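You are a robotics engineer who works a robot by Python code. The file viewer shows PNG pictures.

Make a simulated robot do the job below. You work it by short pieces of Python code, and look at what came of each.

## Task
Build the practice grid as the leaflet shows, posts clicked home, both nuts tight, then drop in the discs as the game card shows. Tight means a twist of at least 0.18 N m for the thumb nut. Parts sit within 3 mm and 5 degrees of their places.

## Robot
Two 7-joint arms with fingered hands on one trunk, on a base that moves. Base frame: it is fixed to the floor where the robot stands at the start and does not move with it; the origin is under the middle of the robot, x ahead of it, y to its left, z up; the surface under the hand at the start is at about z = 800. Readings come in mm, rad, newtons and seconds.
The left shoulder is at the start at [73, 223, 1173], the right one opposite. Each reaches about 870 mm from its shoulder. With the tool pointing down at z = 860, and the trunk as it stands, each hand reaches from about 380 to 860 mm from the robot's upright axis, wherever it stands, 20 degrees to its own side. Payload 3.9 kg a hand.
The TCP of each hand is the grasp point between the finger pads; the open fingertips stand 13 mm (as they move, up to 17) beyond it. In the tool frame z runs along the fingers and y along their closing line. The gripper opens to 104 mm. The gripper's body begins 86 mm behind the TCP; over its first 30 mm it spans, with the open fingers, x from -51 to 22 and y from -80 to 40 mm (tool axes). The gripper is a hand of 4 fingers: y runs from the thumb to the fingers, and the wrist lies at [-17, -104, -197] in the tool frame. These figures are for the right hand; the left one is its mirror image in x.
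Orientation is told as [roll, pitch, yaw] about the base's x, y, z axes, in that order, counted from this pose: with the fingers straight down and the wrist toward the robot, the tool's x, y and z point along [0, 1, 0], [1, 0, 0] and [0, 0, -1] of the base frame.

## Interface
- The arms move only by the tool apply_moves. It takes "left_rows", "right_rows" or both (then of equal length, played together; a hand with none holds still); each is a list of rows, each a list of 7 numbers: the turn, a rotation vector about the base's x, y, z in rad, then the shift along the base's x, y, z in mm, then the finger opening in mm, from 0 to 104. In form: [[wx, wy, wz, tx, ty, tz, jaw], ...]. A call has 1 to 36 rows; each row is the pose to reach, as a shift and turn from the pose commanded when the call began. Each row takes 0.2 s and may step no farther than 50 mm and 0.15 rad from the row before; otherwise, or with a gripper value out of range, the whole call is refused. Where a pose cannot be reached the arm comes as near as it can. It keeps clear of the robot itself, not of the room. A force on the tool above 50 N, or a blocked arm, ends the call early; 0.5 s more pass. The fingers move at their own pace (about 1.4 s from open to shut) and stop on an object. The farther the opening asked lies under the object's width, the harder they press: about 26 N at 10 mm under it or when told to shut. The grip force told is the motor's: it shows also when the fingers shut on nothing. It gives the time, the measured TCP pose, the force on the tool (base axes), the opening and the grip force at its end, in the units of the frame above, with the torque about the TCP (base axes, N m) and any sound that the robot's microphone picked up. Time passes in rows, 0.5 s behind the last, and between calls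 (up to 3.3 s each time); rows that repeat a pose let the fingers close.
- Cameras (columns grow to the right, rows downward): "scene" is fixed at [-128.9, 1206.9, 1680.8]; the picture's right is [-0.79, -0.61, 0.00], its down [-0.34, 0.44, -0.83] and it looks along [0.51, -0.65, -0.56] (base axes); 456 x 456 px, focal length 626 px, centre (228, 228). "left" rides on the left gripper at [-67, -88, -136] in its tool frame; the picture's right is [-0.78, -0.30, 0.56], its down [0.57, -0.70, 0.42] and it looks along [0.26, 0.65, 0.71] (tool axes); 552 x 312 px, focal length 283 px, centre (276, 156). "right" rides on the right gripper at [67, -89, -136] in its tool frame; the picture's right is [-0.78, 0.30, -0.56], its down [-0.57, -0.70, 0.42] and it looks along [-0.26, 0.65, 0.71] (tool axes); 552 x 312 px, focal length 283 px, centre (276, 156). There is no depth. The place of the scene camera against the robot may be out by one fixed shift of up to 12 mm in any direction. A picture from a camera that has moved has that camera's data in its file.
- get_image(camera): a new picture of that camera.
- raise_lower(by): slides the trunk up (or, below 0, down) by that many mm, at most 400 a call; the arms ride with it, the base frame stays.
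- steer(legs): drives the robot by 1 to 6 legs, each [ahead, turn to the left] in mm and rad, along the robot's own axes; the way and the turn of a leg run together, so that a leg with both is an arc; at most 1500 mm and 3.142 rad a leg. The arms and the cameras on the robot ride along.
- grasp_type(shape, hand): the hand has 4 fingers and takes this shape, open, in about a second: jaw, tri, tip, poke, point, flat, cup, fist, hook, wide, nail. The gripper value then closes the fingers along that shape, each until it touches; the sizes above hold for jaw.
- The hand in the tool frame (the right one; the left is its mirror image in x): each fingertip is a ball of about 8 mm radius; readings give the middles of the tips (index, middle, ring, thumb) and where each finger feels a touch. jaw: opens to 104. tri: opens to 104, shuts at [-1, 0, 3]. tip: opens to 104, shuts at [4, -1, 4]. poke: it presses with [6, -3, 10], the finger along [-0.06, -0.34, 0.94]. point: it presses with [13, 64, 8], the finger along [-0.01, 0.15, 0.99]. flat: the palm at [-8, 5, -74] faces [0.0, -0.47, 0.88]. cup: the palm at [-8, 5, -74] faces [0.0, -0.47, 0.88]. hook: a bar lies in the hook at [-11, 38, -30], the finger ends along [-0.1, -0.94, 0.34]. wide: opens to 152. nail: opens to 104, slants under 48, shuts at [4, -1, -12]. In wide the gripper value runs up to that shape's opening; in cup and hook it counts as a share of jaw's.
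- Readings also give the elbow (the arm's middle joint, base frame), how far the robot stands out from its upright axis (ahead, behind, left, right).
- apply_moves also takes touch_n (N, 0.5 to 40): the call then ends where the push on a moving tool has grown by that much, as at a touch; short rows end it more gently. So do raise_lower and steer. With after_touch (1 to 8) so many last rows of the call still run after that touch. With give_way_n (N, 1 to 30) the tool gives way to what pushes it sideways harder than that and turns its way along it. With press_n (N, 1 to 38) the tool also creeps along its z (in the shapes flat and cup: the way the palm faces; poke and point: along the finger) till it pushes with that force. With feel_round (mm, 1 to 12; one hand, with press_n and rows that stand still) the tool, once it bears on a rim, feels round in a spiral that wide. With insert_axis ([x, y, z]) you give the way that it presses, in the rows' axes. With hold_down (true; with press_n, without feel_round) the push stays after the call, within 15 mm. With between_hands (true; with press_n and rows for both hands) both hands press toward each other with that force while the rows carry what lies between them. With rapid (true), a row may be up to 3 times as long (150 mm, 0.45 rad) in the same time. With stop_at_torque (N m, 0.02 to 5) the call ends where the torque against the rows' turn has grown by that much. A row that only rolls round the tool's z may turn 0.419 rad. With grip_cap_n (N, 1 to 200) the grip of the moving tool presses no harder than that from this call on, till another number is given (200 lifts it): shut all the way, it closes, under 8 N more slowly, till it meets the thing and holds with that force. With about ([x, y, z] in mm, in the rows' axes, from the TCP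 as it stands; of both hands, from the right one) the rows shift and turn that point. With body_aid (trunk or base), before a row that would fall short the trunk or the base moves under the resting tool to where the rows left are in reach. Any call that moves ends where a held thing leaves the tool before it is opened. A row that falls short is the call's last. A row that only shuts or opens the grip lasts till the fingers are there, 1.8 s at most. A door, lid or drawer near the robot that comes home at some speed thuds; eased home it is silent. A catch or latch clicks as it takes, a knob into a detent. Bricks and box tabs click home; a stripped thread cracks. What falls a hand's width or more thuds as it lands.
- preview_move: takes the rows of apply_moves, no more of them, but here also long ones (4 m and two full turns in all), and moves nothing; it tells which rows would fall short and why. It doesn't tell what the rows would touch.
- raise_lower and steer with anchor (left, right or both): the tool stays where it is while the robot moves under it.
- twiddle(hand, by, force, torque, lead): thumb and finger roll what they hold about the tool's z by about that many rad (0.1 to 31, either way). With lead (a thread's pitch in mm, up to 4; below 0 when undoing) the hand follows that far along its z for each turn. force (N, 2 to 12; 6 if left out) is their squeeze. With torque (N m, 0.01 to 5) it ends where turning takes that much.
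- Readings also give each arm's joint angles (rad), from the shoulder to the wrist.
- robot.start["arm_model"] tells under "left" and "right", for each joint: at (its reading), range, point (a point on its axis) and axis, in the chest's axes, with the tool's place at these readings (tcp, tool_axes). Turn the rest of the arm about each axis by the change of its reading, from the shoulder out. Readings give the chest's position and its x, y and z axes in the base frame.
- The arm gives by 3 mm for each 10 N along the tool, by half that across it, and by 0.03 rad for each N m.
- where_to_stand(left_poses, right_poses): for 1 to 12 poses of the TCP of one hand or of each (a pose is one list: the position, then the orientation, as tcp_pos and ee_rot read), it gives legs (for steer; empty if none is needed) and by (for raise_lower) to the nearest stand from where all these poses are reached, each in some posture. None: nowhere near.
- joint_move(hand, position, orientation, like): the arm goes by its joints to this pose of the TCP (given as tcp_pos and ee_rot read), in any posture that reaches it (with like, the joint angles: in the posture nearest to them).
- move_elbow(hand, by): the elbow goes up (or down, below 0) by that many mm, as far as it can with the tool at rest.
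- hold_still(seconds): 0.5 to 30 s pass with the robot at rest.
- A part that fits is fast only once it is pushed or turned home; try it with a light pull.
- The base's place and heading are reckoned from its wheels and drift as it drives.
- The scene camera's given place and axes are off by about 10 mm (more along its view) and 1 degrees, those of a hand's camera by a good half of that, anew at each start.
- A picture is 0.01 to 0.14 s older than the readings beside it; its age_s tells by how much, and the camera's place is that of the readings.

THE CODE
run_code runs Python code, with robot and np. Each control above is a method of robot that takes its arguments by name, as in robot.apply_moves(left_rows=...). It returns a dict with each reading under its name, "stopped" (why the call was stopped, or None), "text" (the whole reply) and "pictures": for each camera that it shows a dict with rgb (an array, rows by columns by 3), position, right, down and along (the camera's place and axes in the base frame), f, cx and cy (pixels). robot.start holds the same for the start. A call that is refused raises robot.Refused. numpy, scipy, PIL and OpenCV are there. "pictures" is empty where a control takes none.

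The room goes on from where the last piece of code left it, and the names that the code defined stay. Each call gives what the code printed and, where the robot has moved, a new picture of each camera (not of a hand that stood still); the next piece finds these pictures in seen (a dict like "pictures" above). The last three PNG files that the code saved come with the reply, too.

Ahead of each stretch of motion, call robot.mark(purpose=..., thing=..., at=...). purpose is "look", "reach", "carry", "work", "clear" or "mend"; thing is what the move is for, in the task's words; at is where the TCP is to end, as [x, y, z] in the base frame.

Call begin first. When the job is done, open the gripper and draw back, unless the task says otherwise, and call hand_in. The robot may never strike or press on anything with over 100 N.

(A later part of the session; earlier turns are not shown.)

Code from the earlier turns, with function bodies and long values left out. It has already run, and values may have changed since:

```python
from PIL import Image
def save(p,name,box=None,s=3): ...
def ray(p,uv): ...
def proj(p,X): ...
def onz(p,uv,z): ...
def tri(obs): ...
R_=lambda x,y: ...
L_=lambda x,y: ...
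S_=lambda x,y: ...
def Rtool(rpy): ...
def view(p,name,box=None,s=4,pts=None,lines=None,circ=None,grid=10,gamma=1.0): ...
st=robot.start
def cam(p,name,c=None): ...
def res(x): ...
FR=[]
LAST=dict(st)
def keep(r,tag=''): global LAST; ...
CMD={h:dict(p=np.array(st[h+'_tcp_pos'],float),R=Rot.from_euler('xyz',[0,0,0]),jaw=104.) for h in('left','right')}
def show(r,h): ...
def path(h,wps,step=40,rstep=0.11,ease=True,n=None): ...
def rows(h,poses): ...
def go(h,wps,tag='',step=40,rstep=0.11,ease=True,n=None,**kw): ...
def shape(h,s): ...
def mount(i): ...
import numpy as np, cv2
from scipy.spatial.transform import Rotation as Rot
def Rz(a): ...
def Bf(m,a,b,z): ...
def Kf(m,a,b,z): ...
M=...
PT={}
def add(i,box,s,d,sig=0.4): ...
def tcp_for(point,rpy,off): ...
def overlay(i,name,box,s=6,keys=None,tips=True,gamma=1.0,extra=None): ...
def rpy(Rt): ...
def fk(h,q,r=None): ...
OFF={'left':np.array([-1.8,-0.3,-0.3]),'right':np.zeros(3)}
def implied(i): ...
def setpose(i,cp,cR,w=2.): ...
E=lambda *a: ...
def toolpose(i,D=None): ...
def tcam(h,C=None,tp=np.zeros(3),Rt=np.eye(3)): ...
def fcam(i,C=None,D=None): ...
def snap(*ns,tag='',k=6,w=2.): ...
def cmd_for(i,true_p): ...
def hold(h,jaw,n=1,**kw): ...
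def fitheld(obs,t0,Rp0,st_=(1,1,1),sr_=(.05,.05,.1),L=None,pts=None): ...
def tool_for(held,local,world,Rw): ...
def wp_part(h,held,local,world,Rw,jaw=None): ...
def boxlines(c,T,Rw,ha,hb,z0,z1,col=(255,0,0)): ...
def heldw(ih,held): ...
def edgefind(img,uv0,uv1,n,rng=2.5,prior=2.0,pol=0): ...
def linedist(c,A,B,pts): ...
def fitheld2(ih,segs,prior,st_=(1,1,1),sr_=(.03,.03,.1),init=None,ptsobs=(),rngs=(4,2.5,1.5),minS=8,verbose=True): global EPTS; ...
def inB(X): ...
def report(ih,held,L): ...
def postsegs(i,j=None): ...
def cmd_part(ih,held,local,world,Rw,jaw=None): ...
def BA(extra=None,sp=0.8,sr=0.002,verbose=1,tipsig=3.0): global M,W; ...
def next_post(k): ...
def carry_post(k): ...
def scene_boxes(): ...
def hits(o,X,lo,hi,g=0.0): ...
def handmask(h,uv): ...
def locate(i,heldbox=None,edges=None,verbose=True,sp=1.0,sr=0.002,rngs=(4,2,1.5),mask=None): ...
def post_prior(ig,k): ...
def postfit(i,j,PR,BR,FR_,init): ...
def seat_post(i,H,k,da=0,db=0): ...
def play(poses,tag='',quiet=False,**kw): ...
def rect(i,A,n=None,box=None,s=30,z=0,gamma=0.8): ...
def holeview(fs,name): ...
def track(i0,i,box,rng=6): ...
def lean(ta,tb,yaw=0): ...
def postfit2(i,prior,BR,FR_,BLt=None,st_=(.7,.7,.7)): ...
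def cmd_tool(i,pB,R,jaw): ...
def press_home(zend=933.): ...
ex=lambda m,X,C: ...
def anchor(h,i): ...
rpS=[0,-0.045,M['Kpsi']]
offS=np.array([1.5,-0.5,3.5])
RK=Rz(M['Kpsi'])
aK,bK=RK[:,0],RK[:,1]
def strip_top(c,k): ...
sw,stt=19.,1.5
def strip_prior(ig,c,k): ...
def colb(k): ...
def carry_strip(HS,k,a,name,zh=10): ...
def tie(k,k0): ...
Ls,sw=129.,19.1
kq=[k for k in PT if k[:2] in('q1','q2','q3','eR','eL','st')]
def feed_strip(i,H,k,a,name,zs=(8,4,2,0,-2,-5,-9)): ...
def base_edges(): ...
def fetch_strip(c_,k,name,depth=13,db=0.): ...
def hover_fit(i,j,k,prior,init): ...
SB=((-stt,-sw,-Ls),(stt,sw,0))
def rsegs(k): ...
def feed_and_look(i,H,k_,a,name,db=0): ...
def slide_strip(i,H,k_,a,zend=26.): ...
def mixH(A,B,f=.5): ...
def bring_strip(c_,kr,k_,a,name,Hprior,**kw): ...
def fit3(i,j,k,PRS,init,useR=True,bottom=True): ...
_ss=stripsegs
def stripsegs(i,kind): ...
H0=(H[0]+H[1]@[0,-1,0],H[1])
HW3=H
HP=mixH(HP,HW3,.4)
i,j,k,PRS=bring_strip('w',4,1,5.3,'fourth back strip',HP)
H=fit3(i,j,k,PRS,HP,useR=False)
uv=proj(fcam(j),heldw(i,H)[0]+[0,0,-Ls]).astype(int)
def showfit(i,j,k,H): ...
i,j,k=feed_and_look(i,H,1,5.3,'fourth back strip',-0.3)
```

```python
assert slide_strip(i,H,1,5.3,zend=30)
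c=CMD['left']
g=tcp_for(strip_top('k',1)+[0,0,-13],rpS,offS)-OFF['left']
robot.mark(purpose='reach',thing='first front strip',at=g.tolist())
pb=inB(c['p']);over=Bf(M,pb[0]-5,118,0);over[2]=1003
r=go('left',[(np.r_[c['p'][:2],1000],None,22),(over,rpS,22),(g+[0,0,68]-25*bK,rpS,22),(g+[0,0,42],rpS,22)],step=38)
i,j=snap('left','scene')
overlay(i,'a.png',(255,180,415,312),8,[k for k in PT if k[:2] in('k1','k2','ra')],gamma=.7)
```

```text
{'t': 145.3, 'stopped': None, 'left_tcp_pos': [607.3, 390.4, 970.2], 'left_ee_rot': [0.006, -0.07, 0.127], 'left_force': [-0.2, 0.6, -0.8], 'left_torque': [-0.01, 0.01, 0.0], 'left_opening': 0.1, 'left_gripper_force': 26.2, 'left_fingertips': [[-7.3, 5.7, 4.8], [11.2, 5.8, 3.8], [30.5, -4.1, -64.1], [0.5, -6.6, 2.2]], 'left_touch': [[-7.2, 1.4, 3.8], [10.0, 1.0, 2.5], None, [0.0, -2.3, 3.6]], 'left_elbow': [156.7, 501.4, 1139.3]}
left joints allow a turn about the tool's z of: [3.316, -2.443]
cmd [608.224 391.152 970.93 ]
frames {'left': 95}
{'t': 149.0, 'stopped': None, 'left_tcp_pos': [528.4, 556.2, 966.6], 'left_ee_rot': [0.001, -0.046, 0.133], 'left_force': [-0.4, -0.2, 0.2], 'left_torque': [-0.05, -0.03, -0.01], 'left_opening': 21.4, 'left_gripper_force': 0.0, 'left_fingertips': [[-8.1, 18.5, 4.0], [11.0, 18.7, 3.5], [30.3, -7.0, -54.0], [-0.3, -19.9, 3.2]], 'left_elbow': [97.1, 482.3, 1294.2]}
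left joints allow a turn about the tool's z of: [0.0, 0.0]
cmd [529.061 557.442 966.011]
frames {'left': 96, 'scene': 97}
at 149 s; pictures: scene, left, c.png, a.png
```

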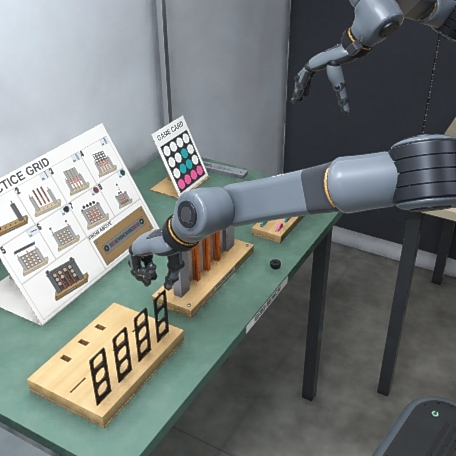

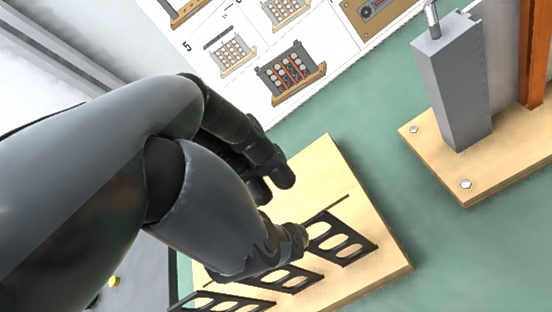

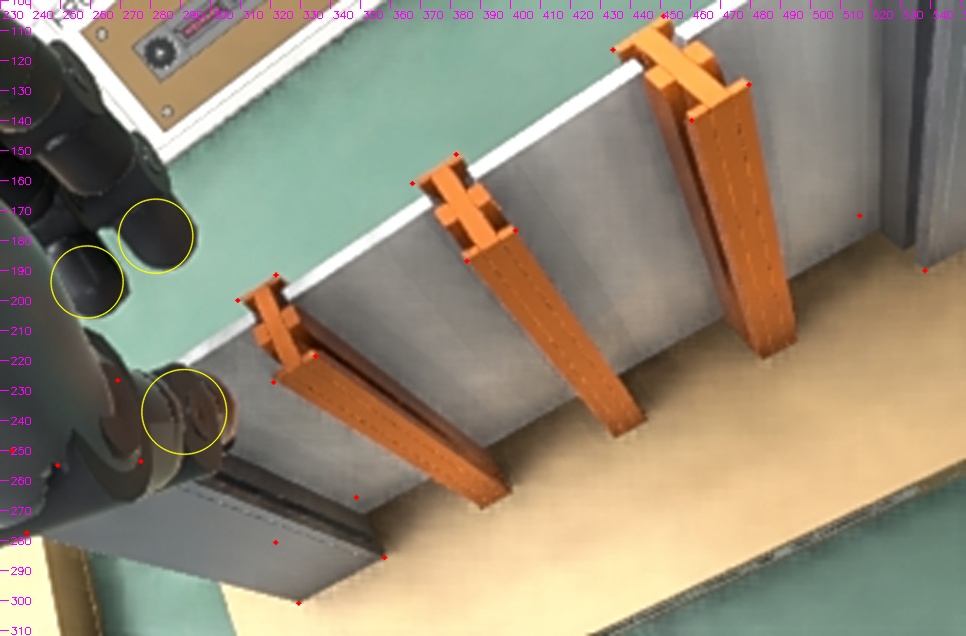

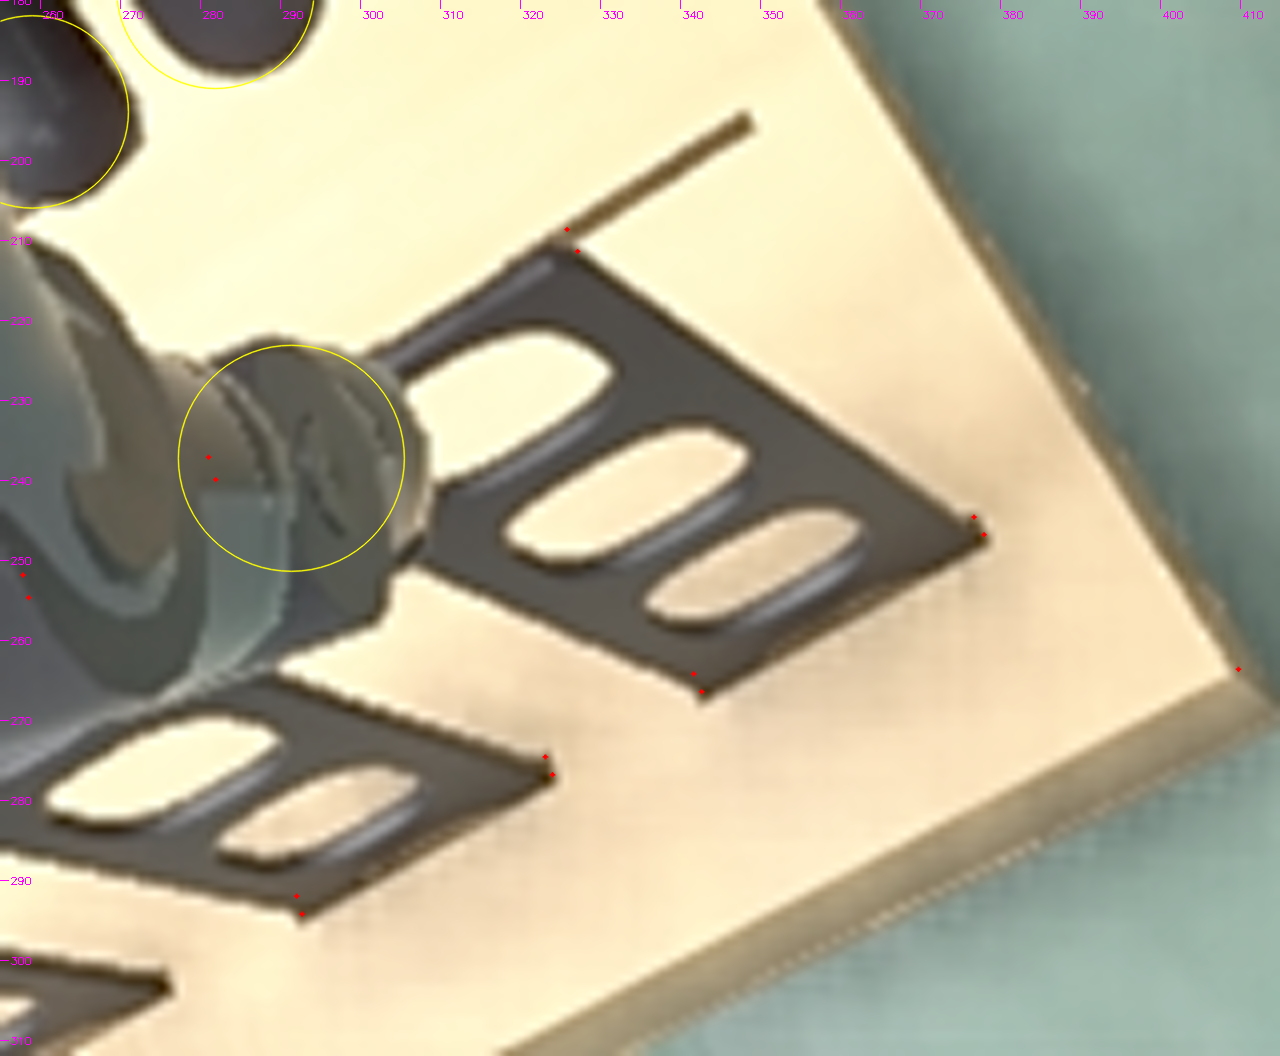

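```python
print(LAST['left_joint angles'],st['arm_model']['left']['range'])
add(96,(255,180),8,dict(k1bFL=(702,702),k1bFR=(990,541),k2bFL=(302,922),k2bFR=(556,780),k3bFR=(174,992),rackFR=(1237,677)),0.5)
s=BA(extra=ex,sp=1.0,verbose=0)
def face(i,k,a_off=-1.5,s=7):
    c=fcam(i);bb=M['kb']+(k-1)*M['kp']+26-(np.arange(52*s)+.5)/s;zz=115-(np.arange(125*s)+.5)/s
    G=np.stack(np.broadcast_arrays(M['ka']+a_off,bb[None,:],zz[:,None]),-1)@Rz(M['Kpsi']).T+[M['Kx'],M['Ky'],M['Kz']]
    uv=proj(c,G)-.5;im=cv2.remap(FR[i]['p']['rgb'],uv[...,0].astype(np.float32),uv[...,1].astype(np.float32),cv2.INTER_CUBIC)
    for z in range(0,115,10): cv2.line(im,(0,int((115-z)*s)),(14,int((115-z)*s)),(255,0,0),1);cv2.putText(im,str(z),(15,int((115-z)*s)+4),0,.4,(255,0,0),1)
    cv2.line(im,(26*s,0),(26*s,125*s),(255,0,0),1)
    return im
Image.fromarray(np.hstack([face(96,1),face(97,1),face(97,3),face(2,1)])).save('a.png')
print(M['kH'],M['ka'],M['kb'])
```

```text
[-0.012, 2.065, -0.417, 1.826, 1.724, -0.407, 0.386] [[-1.15192, 2.96706], [-0.40143, 2.56563], [-2.56563, 2.56563], [0.03491, 2.51327], [-2.86234, 2.86234], [-2.00713, 2.00713], [-3.00197, 3.00197]]
103.31245428358493 25.322500306015783 35.349921316272216
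at 149 s; pictures: a.png
```

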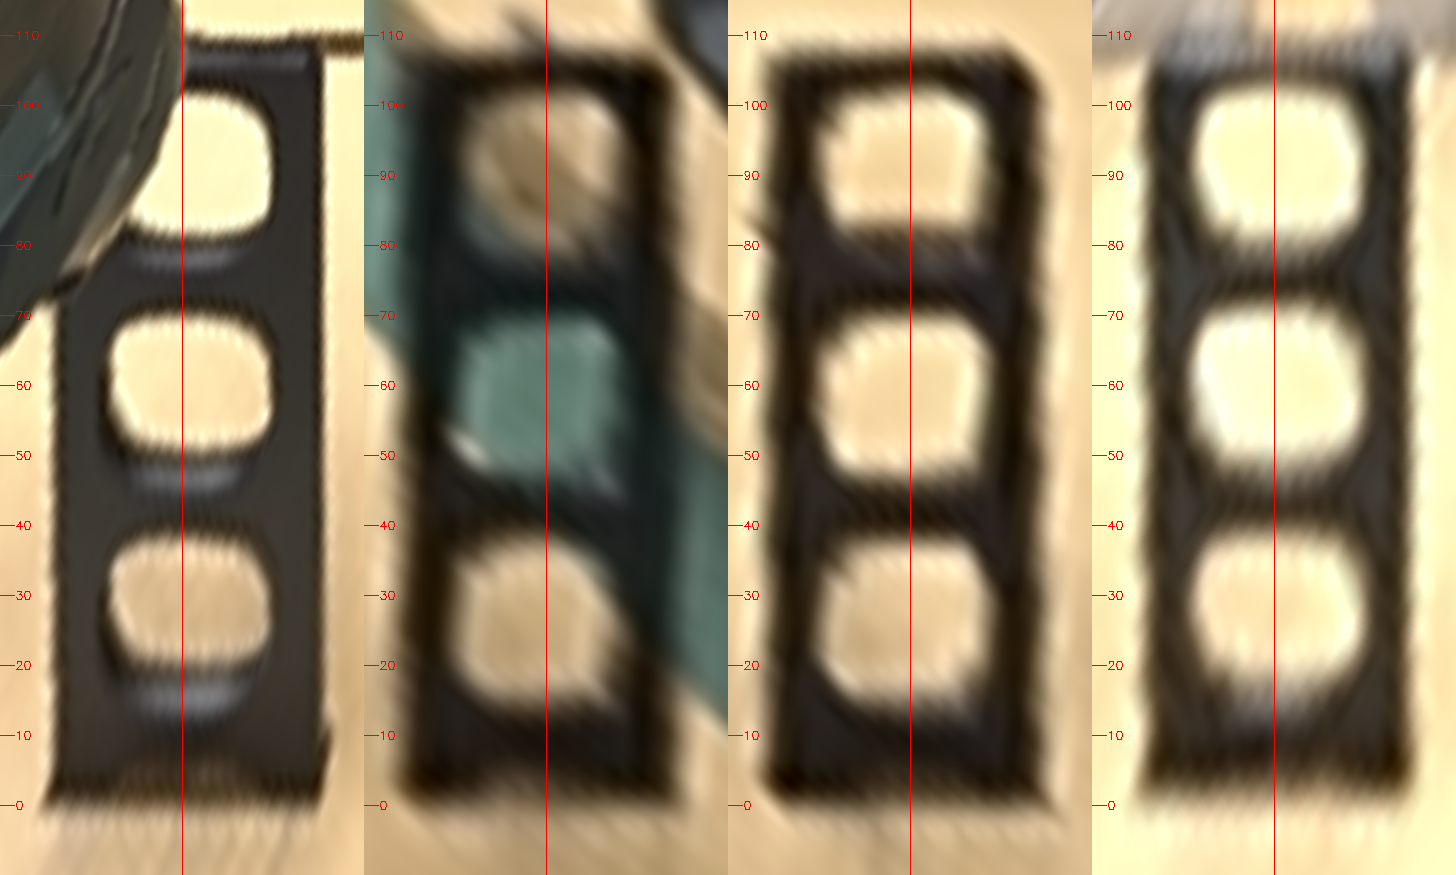

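```python
M['kH']=104.4
anchor('left',96)
offS=np.array([1.5,-0.5,2.7])
g=tcp_for(strip_top('k',1)+[0,0,-31.2]+0.5*aK,rpS,offS)-OFF['left'];print(g,CMD['left'])
ps=path('left',[(g,rpS,22)],step=14)
print(robot.preview_move(left_rows=rows('left',ps))['text'])
for kk in (2,3,4):
    gg=tcp_for(strip_top('k',kk)+[0,0,-31.2],rpS,offS)-OFF['left']
    print(robot.preview_move(left_rows=rows('left',path('left',[(gg+[0,0,60],rpS,22),(gg,rpS,22)])))['text'])
```

```text
anchor [ 1.366 -0.158  0.882]
[529.497 557.573 905.908] {'p': array([530.427, 557.284, 966.893]), 'R': Rotation.from_matrix(array([[ 0.99 , -0.136, -0.045],
                            [ 0.136,  0.991, -0.006],
                            [ 0.045,  0.   ,  0.999]])), 'jaw': np.float64(22.0)}
every row is in reach
left fingertips at the last pose, as now bent (base frame): [[547.0, 551.0, 902.0], [545.0, 570.0, 902.0], [514.0, 585.0, 959.0], [508.0, 554.0, 901.0]]
every row is in reach
left fingertips at the last pose, as now bent (base frame): [[539.0, 611.0, 902.0], [536.0, 630.0, 902.0], [505.0, 645.0, 959.0], [499.0, 613.0, 901.0]]
every row is in reach
left fingertips at the last pose, as now bent (base frame): [[531.0, 670.0, 902.0], [528.0, 689.0, 902.0], [497.0, 704.0, 959.0], [491.0, 673.0, 901.0]]
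every row is in reach
left fingertips at the last pose, as now bent (base frame): [[523.0, 730.0, 902.0], [520.0, 749.0, 902.0], [489.0, 764.0, 959.0], [483.0, 732.0, 901.0]]
at 149 s; pictures: scene
```

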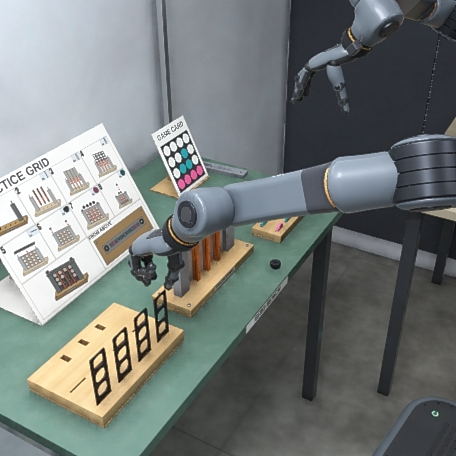

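```python
robot.mark(purpose='reach',thing='first front strip',at=g.tolist())
r=play({'left':ps},touch_n=3)
assert not r['stopped']
r=hold('left',0,2)
ig=snap('left');j=snap('scene')
overlay(ig,'a.png',(230,140,420,312),7,[k for k in PT if k[:2] in('k1','k2','ra')],gamma=.6)
view(FR[j]['p'],'b.png',(115,245,200,350),10,gamma=.7)
```

```text
{'t': 152.0, 'stopped': None, 'left_tcp_pos': [527.3, 557.1, 904.2], 'left_ee_rot': [0.003, -0.046, 0.133], 'left_force': [-0.2, 0.3, -1.3], 'left_torque': [-0.01, 0.0, -0.03], 'left_opening': 21.4, 'left_gripper_force': 0.0, 'left_fingertips': [[-8.1, 18.5, 4.0], [11.0, 18.7, 3.5], [30.3, -7.0, -54.0], [-0.3, -19.9, 3.2]], 'left_elbow': [94.5, 504.1, 1240.0]}
left joints allow a turn about the tool's z of: [0.0, 0.0]
cmd [529.497 557.573 905.908]
{'t': 153.5, 'stopped': None, 'left_tcp_pos': [527.5, 557.0, 903.7], 'left_ee_rot': [0.001, -0.046, 0.133], 'left_force': [0.5, -0.4, -0.3], 'left_mean force': [0.21, 0.0, -0.01], 'left_torque': [0.0, -0.01, 0.01], 'left_opening': 0.1, 'left_gripper_force': 26.7, 'left_fingertips': [[-7.2, 4.1, 3.9], [11.4, 4.3, 3.4], [30.5, -7.6, -57.4], [0.0, -8.4, 1.1]], 'left_touch': [[-7.0, 0.4, 3.9], [11.8, 0.4, 2.6], None, [0.1, -3.4, 1.7]], 'left_elbow': [94.5, 504.1, 1240.0]}
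left joints allow a turn about the tool's z of: [0.0, 0.0]
cmd [529.497 557.573 905.908]
frames {'left': 98}
frames {'scene': 99}
at 153 s; pictures: scene, left, a.png, b.png
```

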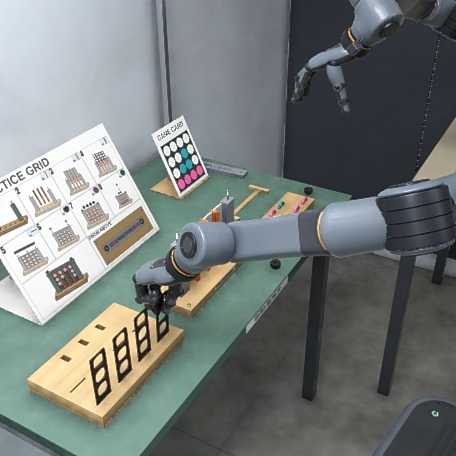

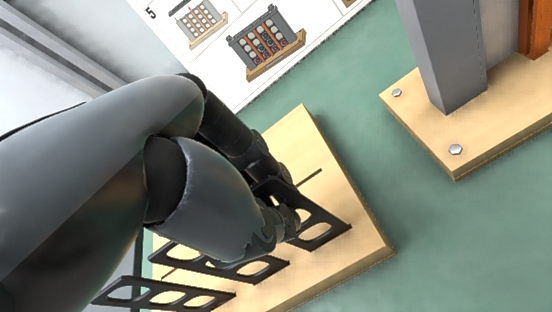

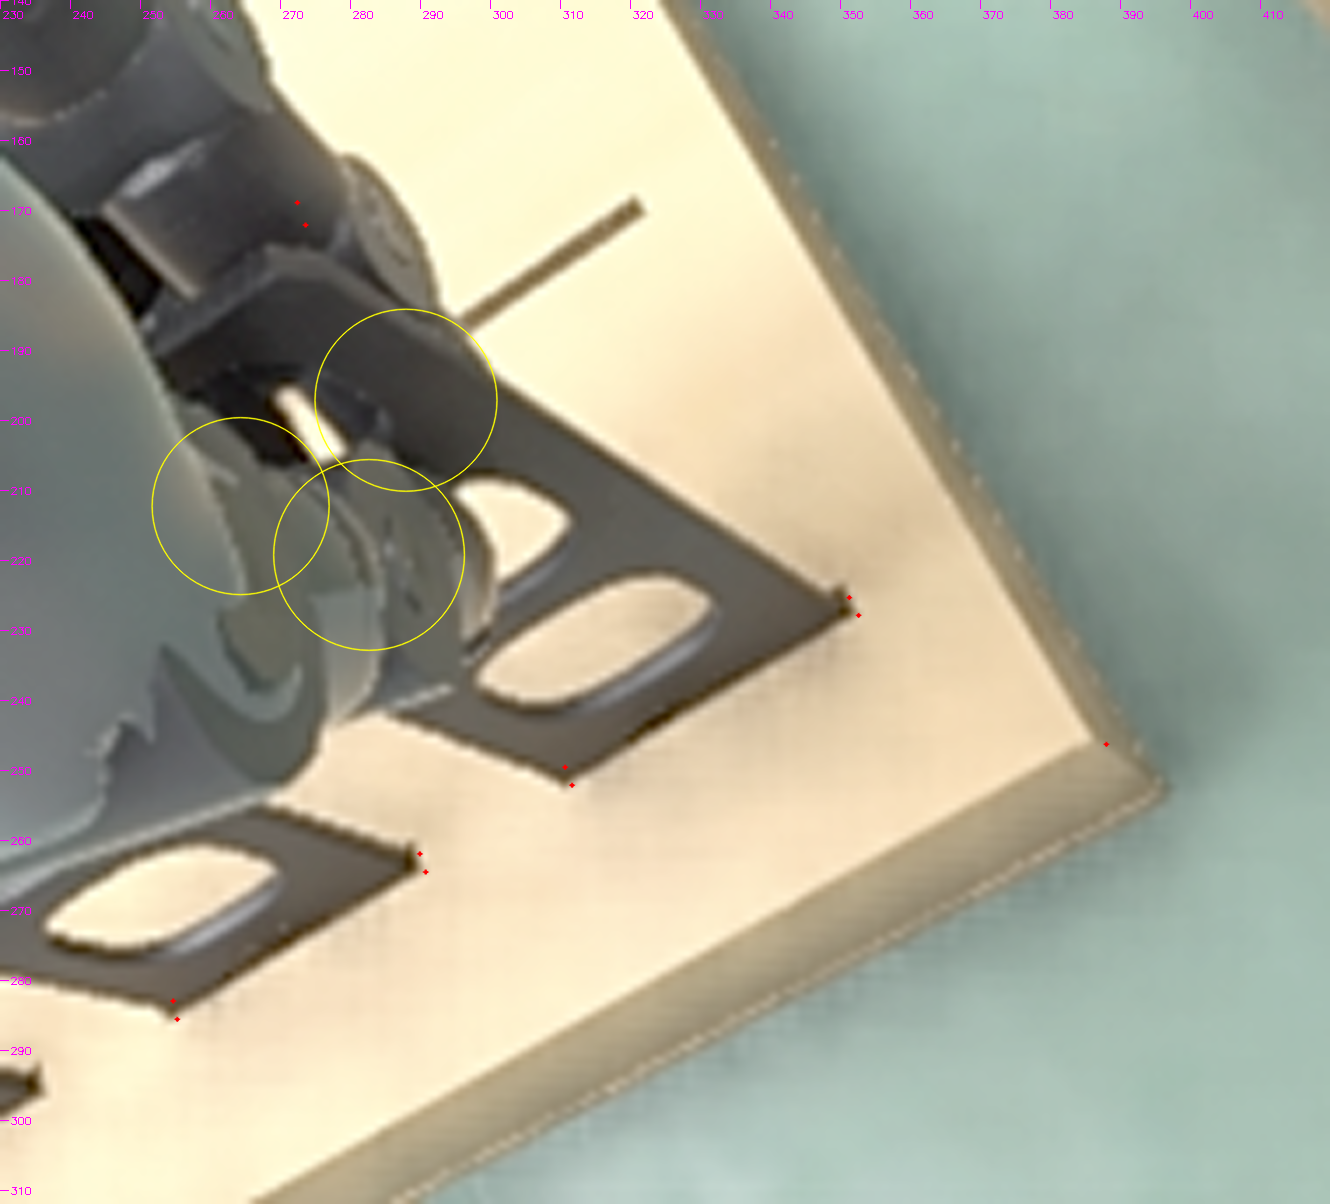

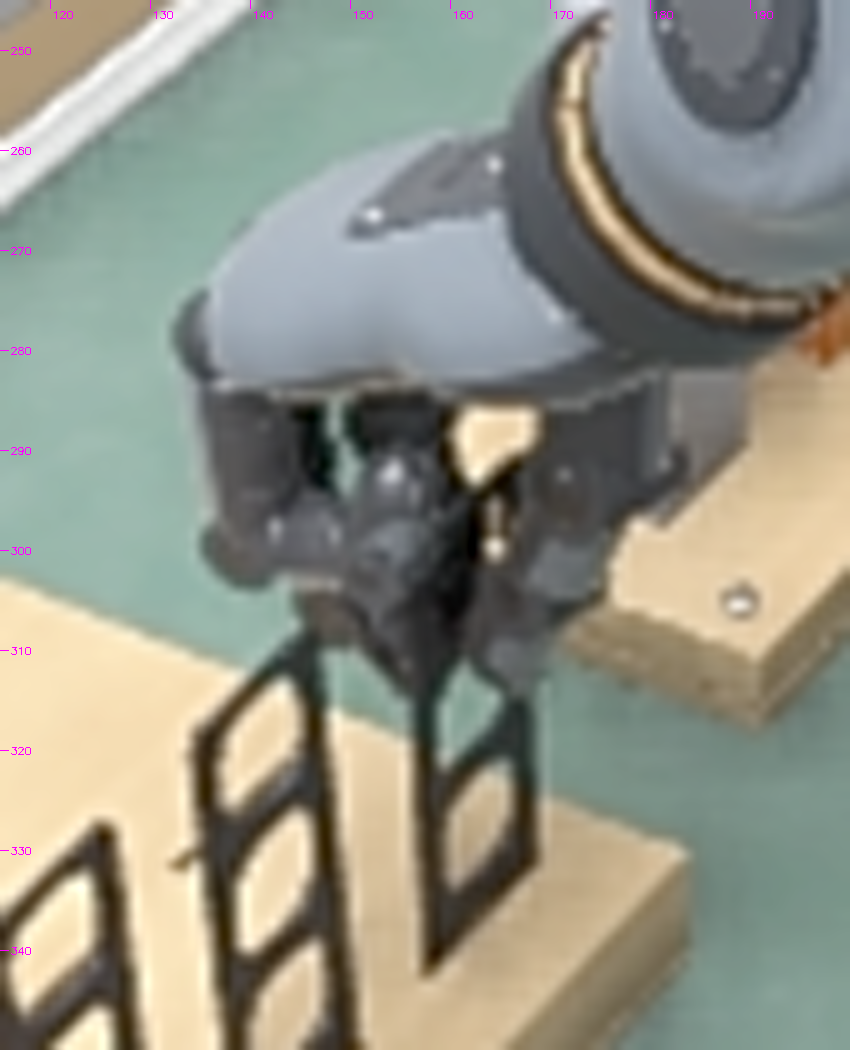

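```python
add(98,(230,140),7,dict(k1bFL=(567,786),k1bFR=(858,610),k2bFL=(174,1018),k2bFR=(420,870),rackFR=(1094,740)),0.5)
s=BA(extra=ex,sp=1.0,verbose=0)
def strip_prior(ig,c,k):
    tp,Rt=toolpose(ig);t=Rt.T@(strip_top(c,k)-tp);ft=np.array(FR[ig]['r']['left_fingertips']);R=Rt.T@RK
    yc=((ft[0,1]+ft[1,1])/2+ft[3,1])/2+0.3
    R=R@Rot.from_rotvec([0,0.025,0]).as_matrix()
    t[1]=yc+R[1,2]*(2.7-t[2]);return (t,R)
PRS=strip_prior(98,'k',1);print(PRS)
HK=(PRS[0],PRS[1]@Rz(0.03))
ps=carry_strip(HK,4,-5.3,'first front strip',12)
pv=robot.preview_move(left_rows=rows('left',ps))['text'];print(pv)
assert 'every row' in pv
r=play({'left':ps})
i,j,k=snap('left','scene','right');tie(k,1);locate(i,(HK,)+SB)
H=fit3(i,j,k,PRS,HK)
```

```text
(array([  1.339,   0.407, -28.163]), array([[ 0.001,  1.   ,  0.001],
       [ 0.997, -0.002,  0.072],
       [ 0.072,  0.   , -0.997]]))
every row is in reach
left fingertips at the last pose, as now bent (base frame): [[620.0, 254.0, 1061.0], [618.0, 272.0, 1063.0], [600.0, 289.0, 1122.0], [606.0, 260.0, 1063.0]]
{'t': 157.2, 'stopped': None, 'left_tcp_pos': [613.0, 262.4, 1065.2], 'left_ee_rot': [0.003, -0.073, 0.103], 'left_force': [0.7, 0.6, -0.5], 'left_torque': [0.0, 0.0, 0.02], 'left_opening': 0.1, 'left_gripper_force': 26.0, 'left_fingertips': [[-7.2, 4.1, 3.9], [10.2, 5.0, 4.3], [30.0, -3.8, -65.2], [0.0, -8.4, 1.1]], 'left_touch': [[-6.6, -0.4, 4.6], [10.8, -1.0, 2.9], None, [-0.2, -2.9, 3.0]], 'left_elbow': [186.1, 409.8, 1350.4]}
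left joints allow a turn about the tool's z of: [1.396, -0.698]
cmd [ 615.876  261.515 1065.868]
frames {'left': 100, 'scene': 101, 'right': 102}
locate 100 [ 0.5  1.2  0.9 -0.3  0.9 -0.2] true-cmd [-2.6  2.  -0.4] [(5, -0.1), (16, -0.0), (12, 0.2), (3, -0.2), (9, 0.3), (5, 0.4), (13, 1.8), (13, -0.3), (7, 0.0), (15, 0.0), (1, -0.1), (15, 0.2), (15, -0.1), (1, -0.1), (14, 0.3), (16, -0.2), (1, 0.8)]
held [-0.609 -1.663 -0.084] [2.433 0.714 5.22 ] edge res [(100, 12, -0.16), (100, 8, -0.14), (100, 8, 1.3), (102, 8, 0.41), (102, 8, -0.44), (102, 8, 0.13), (101, 8, -0.64), (101, 8, -0.49), (101, 4, 0.28)]
top in B [ -6.744 -64.612 271.361] foot in B [ -8.484 -58.903 142.499] tilt deg (about a,b,z) [2.56  0.692 3.662]
at 157 s; pictures: scene, left, a.png, b.png
```

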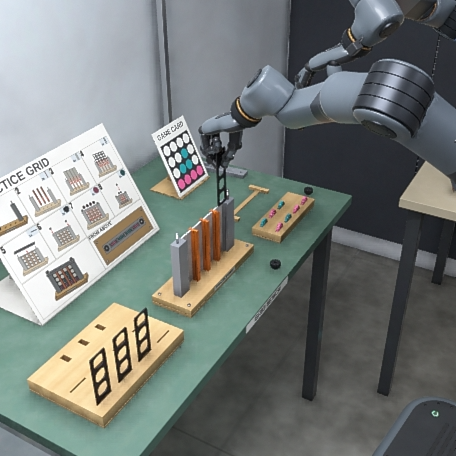

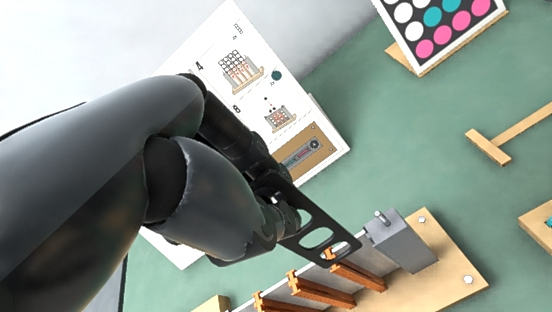

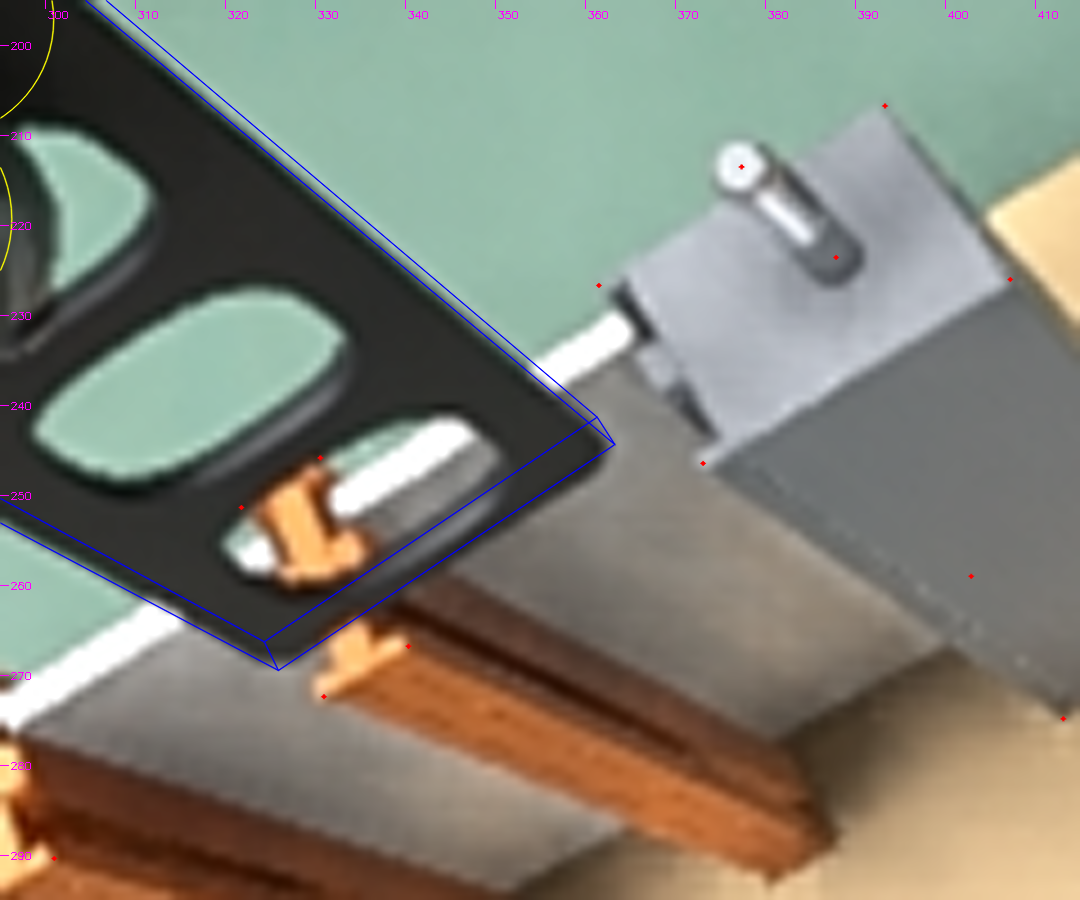

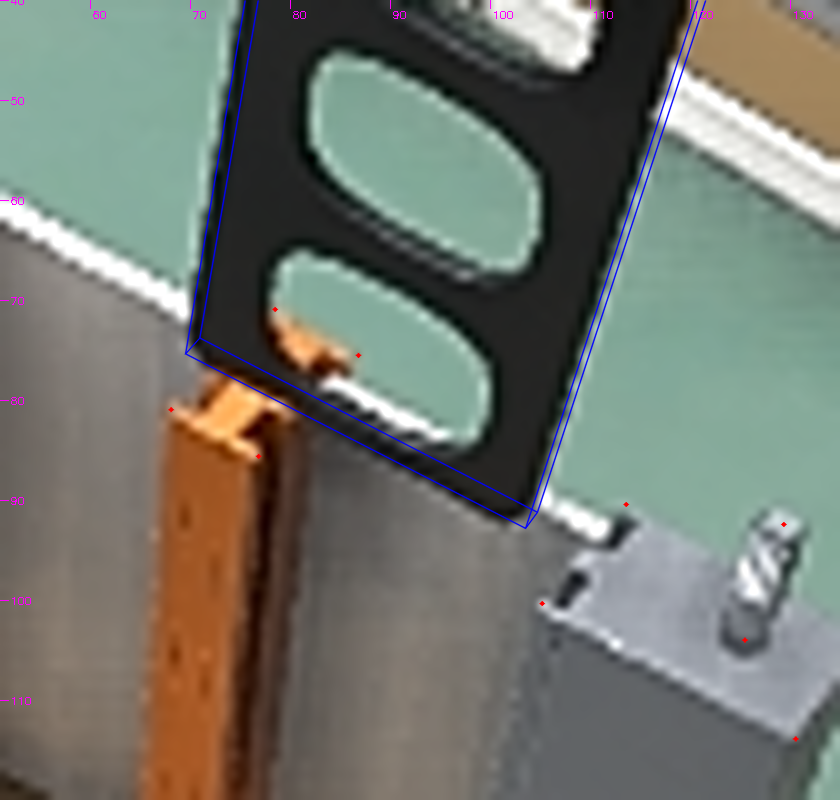

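```python
def ksegs(i,kind):
    L=Ls
    if kind=='left': return [(i,(stt,-sw,-45),(stt,-sw,-L+6),12),(i,(-stt,sw,-85),(-stt,sw,-L+8),8),(i,(-stt,-sw+4,-L),(-stt,sw-4,-L),10)]
    if kind=='right': return [(i,(stt,-sw,-60),(stt,-sw,-L+6),8),(i,(-stt,sw,-70),(-stt,sw,-L+6),8),(i,(-stt,-sw+4,-L),(-stt,sw-4,-L),8)]
    if kind=='scene': return [(i,(stt,sw,-55),(stt,sw,-L+6),6),(i,(-stt,-sw,-60),(-stt,-sw,-L+6),6)]
def fitk(i,j,k,PRS,init,useR=True,rngs=(4,3,2,1.5)):
    sg=ksegs(i,'left')+(ksegs(k,'right') if useR else [])+ksegs(j,'scene')
    H=fitheld2(i,sg,PRS,init=init,st_=(1.2,1.5,.7),sr_=(.05,.04,.07),rngs=rngs,minS=6);report(i,H,Ls);showfit(i,j,k,H);return H
H=fitk(i,j,k,PRS,H)
```

```text
held [-0.401 -0.729  0.344] [2.022 1.252 2.402] edge res [(100, 12, -0.01), (100, 8, -0.24), (100, 10, 0.0), (102, 8, 0.13), (102, 8, 0.17), (102, 8, 0.07), (101, 6, -0.97), (101, 6, -0.15)]
top in B [ -6.51  -63.685 271.791] foot in B [ -9.332 -58.851 142.912] tilt deg (about a,b,z) [2.157 1.238 0.845]
at 157 s; pictures: a.png, b.png
```

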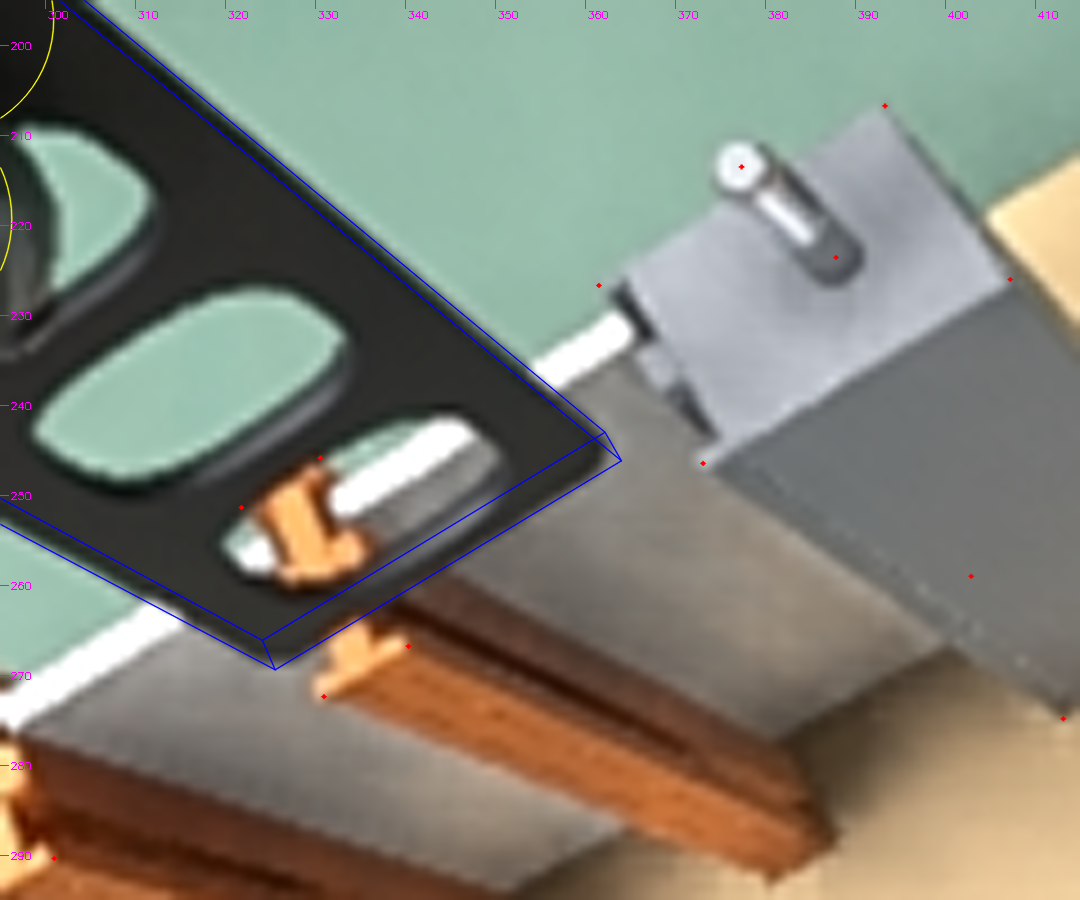

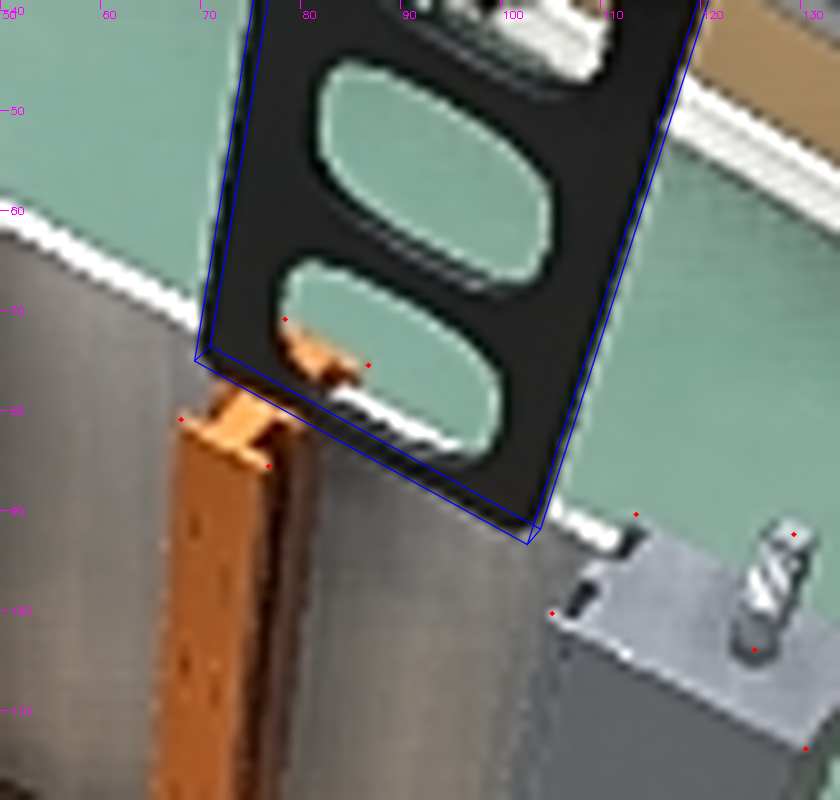

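```python
HK1=H
i,j,k=feed_and_look(i,H,4,-5.3,'first front strip',0)
```

```text
anchor [-1.102  2.238 -0.102]
{'t': 159.1, 'stopped': None, 'left_tcp_pos': [615.3, 258.2, 1044.0], 'left_ee_rot': [-0.035, -0.097, 0.089], 'left_force': [0.3, -0.4, 0.0], 'left_torque': [-0.04, -0.02, 0.0], 'left_opening': 0.1, 'left_gripper_force': 25.5, 'left_fingertips': [[-7.2, 4.1, 3.9], [10.2, 5.0, 4.3], [30.0, -3.8, -65.2], [0.0, -8.4, 1.1]], 'left_touch': [[-7.0, 0.1, 4.3], [10.6, -1.2, 2.8], None, [0.1, -3.1, 2.9]], 'left_elbow': [189.4, 415.1, 1342.5]}
left joints allow a turn about the tool's z of: [0.349, -0.698]
cmd [ 616.924  261.331 1044.614]
frames {'left': 103, 'scene': 104, 'right': 105}
locate 103 [-1.4  0.4  0.   0.   0.1 -0.5] true-cmd [-1.5 -1.1 -0.6] [(5, -0.2), (17, 0.1), (7, 0.3), (3, -0.5), (10, 0.3), (6, -0.0), (15, 1.3), (15, -0.3), (8, 0.0), (17, -0.1), (1, -0.1), (18, 0.2), (17, -0.2), (1, -0.1), (4, 0.3), (9, -0.4), (1, 0.5)]
top in B [ -5.46  -66.073 250.216] foot in B [ -5.213 -66.476 121.217] tilt deg (about a,b,z) [-0.179 -0.11  -0.153]
at 159 s; pictures: scene, left, a.png, b.png
```

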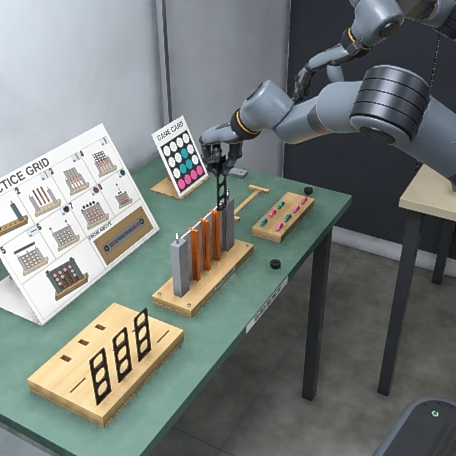

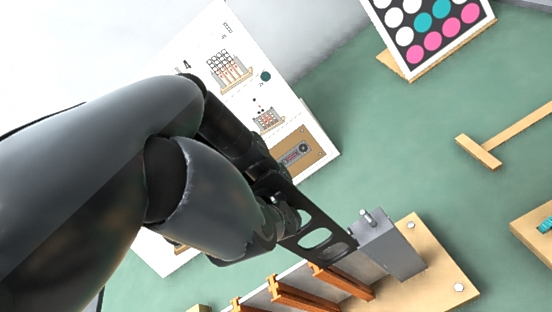

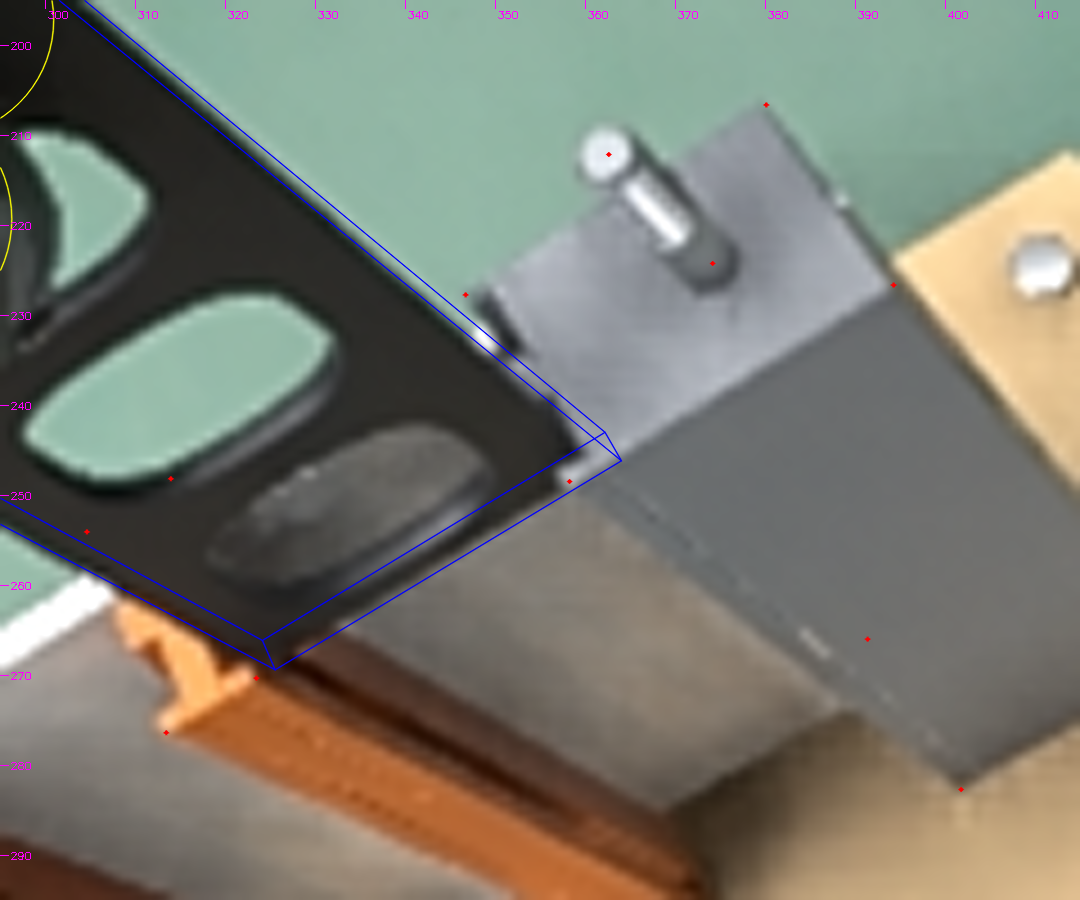

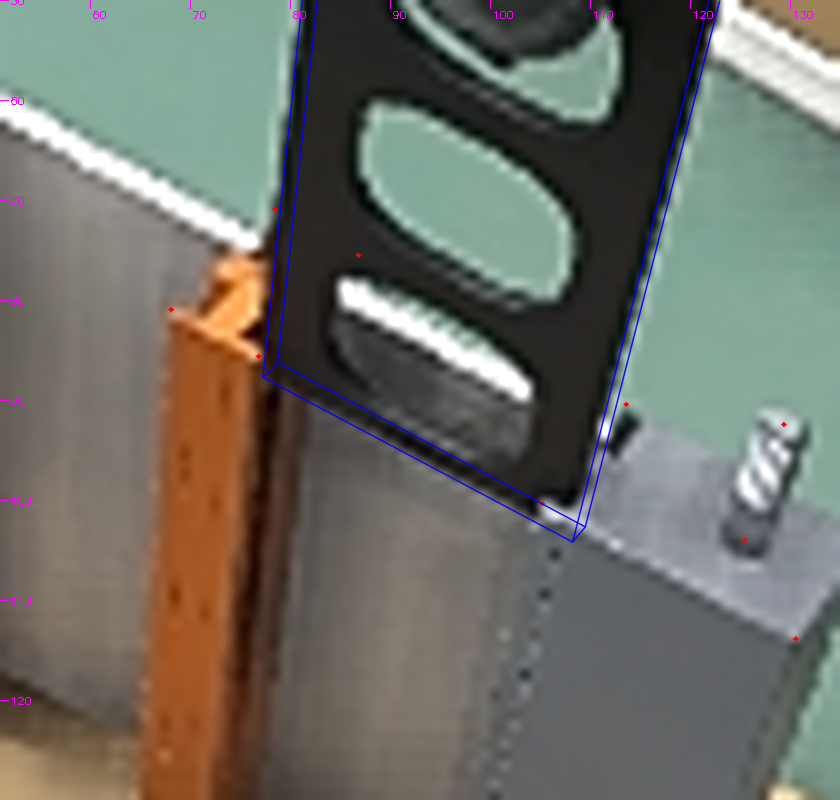

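```python
def fetch_strip(c_,k,name,depth=31.2,db=0.):
    c=CMD['left']
    g=tcp_for(strip_top(c_,k)+[0,0,-depth]+db*bK+0.3*aK,rpS,offS)-OFF['left']
    robot.mark(purpose='reach',thing=name,at=g.tolist())
    pb=inB(c['p']);over=Bf(M,pb[0]-4,118,0);over[2]=1003
    w=[(np.r_[c['p'][:2],990],None,22)]+([(Bf(M,pb[0],70,1003-M['Bz']),None,22)] if pb[1]<50 else [(np.r_[c['p'][:2],1003],None,22)])+[(over,rpS,22),(g+[0,0,75]-25*bK,rpS,22),(g+[0,0,52],rpS,22)]
    ps=path('left',w,step=40,ease=False)
    ps+=[(g+[0,0,z],E(*rpS),22) for z in (38,24,12,4,0)]+[(g,E(*rpS),0)]*2
    r=play({'left':ps})
    return snap('left')
def bring_strip(c_,kr,k_,a,name,Hprior,**kw):
    ig=fetch_strip(c_,kr,name,**kw)
    PRS=strip_prior(ig,c_,kr);tc=LAST['left_touch']
    assert LAST['left_gripper_force']>15 and sum(t is not None for t in tc)>=3
    ps=carry_strip(Hprior,k_,a,name,11)
    pv=robot.preview_move(left_rows=rows('left',ps))['text'];assert 'every row' in pv,pv
    r=play({'left':ps})
    i,j,k=snap('left','scene','right');tie(k,1);locate(i,(Hprior,)+SB)
    return i,j,k,PRS
assert slide_strip(i,H,4,-5.3,zend=44.5)
HP=mixH(HK,HK1,.6)
i,j,k,PRS=bring_strip('k',2,3,-5.3,'second front strip',HP)
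H=fitk(i,j,k,PRS,HP,rngs=(6,4,3,2,1.5))
```

```text
{'t': 162.8, 'stopped': None, 'left_tcp_pos': [617.4, 259.7, 967.2], 'left_ee_rot': [-0.037, -0.095, 0.091], 'left_force': [-2.5, 1.2, 0.8], 'left_torque': [0.01, 0.04, -0.04], 'left_opening': 0.1, 'left_gripper_force': 26.0, 'left_fingertips': [[-7.2, 3.8, 3.9], [10.2, 5.0, 4.3], [30.0, -3.8, -65.2], [0.3, -10.0, 1.4]], 'left_touch': [[-7.2, 0.7, 4.0], [10.8, -1.8, 2.9], None, [1.0, -2.8, 3.1]], 'left_elbow': [217.6, 412.4, 1321.6]}
left joints allow a turn about the tool's z of: [0.349, -0.524]
cmd [616.964 261.985 967.898]
frames {'left': 106}
{'t': 169.3, 'stopped': None, 'left_tcp_pos': [517.8, 614.5, 903.2], 'left_ee_rot': [-0.001, -0.042, 0.134], 'left_force': [-0.5, -0.1, 1.0], 'left_mean force': [0.82, 0.36, -0.07], 'left_torque': [0.0, -0.03, -0.05], 'left_opening': 0.0, 'left_gripper_force': 26.5, 'left_fingertips': [[-6.6, 4.8, 4.7], [10.0, 6.4, 3.2], [29.4, -6.8, -57.1], [-0.1, -8.0, 1.3]], 'left_touch': [[-6.5, 0.4, 4.0], [11.4, 0.2, 2.3], None, [-0.7, -2.2, 1.5]], 'left_elbow': [133.7, 480.4, 1279.4]}
left joints allow a turn about the tool's z of: [0.0, 0.0]
cmd [521.207 616.957 904.966]
frames {'left': 107}
{'t': 173.0, 'stopped': None, 'left_tcp_pos': [609.7, 304.6, 1062.4], 'left_ee_rot': [-0.022, -0.083, 0.099], 'left_force': [-0.1, -0.2, -0.2], 'left_torque': [0.02, 0.0, 0.02], 'left_opening': 0.0, 'left_gripper_force': 26.1, 'left_fingertips': [[-6.6, 4.8, 4.7], [10.8, 5.2, 4.3], [30.2, -3.6, -65.0], [-0.1, -8.0, 1.3]], 'left_touch': [[-6.9, 1.1, 3.4], [10.8, -0.3, 2.8], None, [-0.3, -1.9, 3.3]], 'left_elbow': [168.5, 424.9, 1347.4]}
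left joints allow a turn about the tool's z of: [1.396, -1.047]
cmd [ 610.687  304.532 1064.713]
frames {'left': 108, 'scene': 109, 'right': 110}
locate 108 [ 0.5  1.6  2.9 -0.2  0.4 -0.9] true-cmd [-1.5  0.9 -1.9] [(17, -0.2), (22, 0.2), (4, 0.4), (1, -0.1), (10, 0.3), (6, 0.3), (13, 0.3), (13, -0.4), (8, 0.0), (2, -0.1), (1, 0.4), (14, 0.2), (14, 0.0), (1, -0.1), (16, 0.1), (15, -0.3), (1, -0.1), (6, 0.3), (11, -0.2)]
held [-1.883  0.437 -0.364] [1.189 0.219 1.791] edge res [(108, 12, -0.16), (108, 8, -0.48), (108, 10, 0.09), (110, 8, 0.45), (110, 8, 0.49), (110, 8, -0.17), (109, 6, -0.63), (109, 6, 0.13)]
top in B [ -5.824 -19.272 269.123] foot in B [ -4.63  -19.153 140.129] tilt deg (about a,b,z) [ 0.053 -0.53  -0.093]
at 173 s; pictures: scene, left, c.png, a.png, b.png
```

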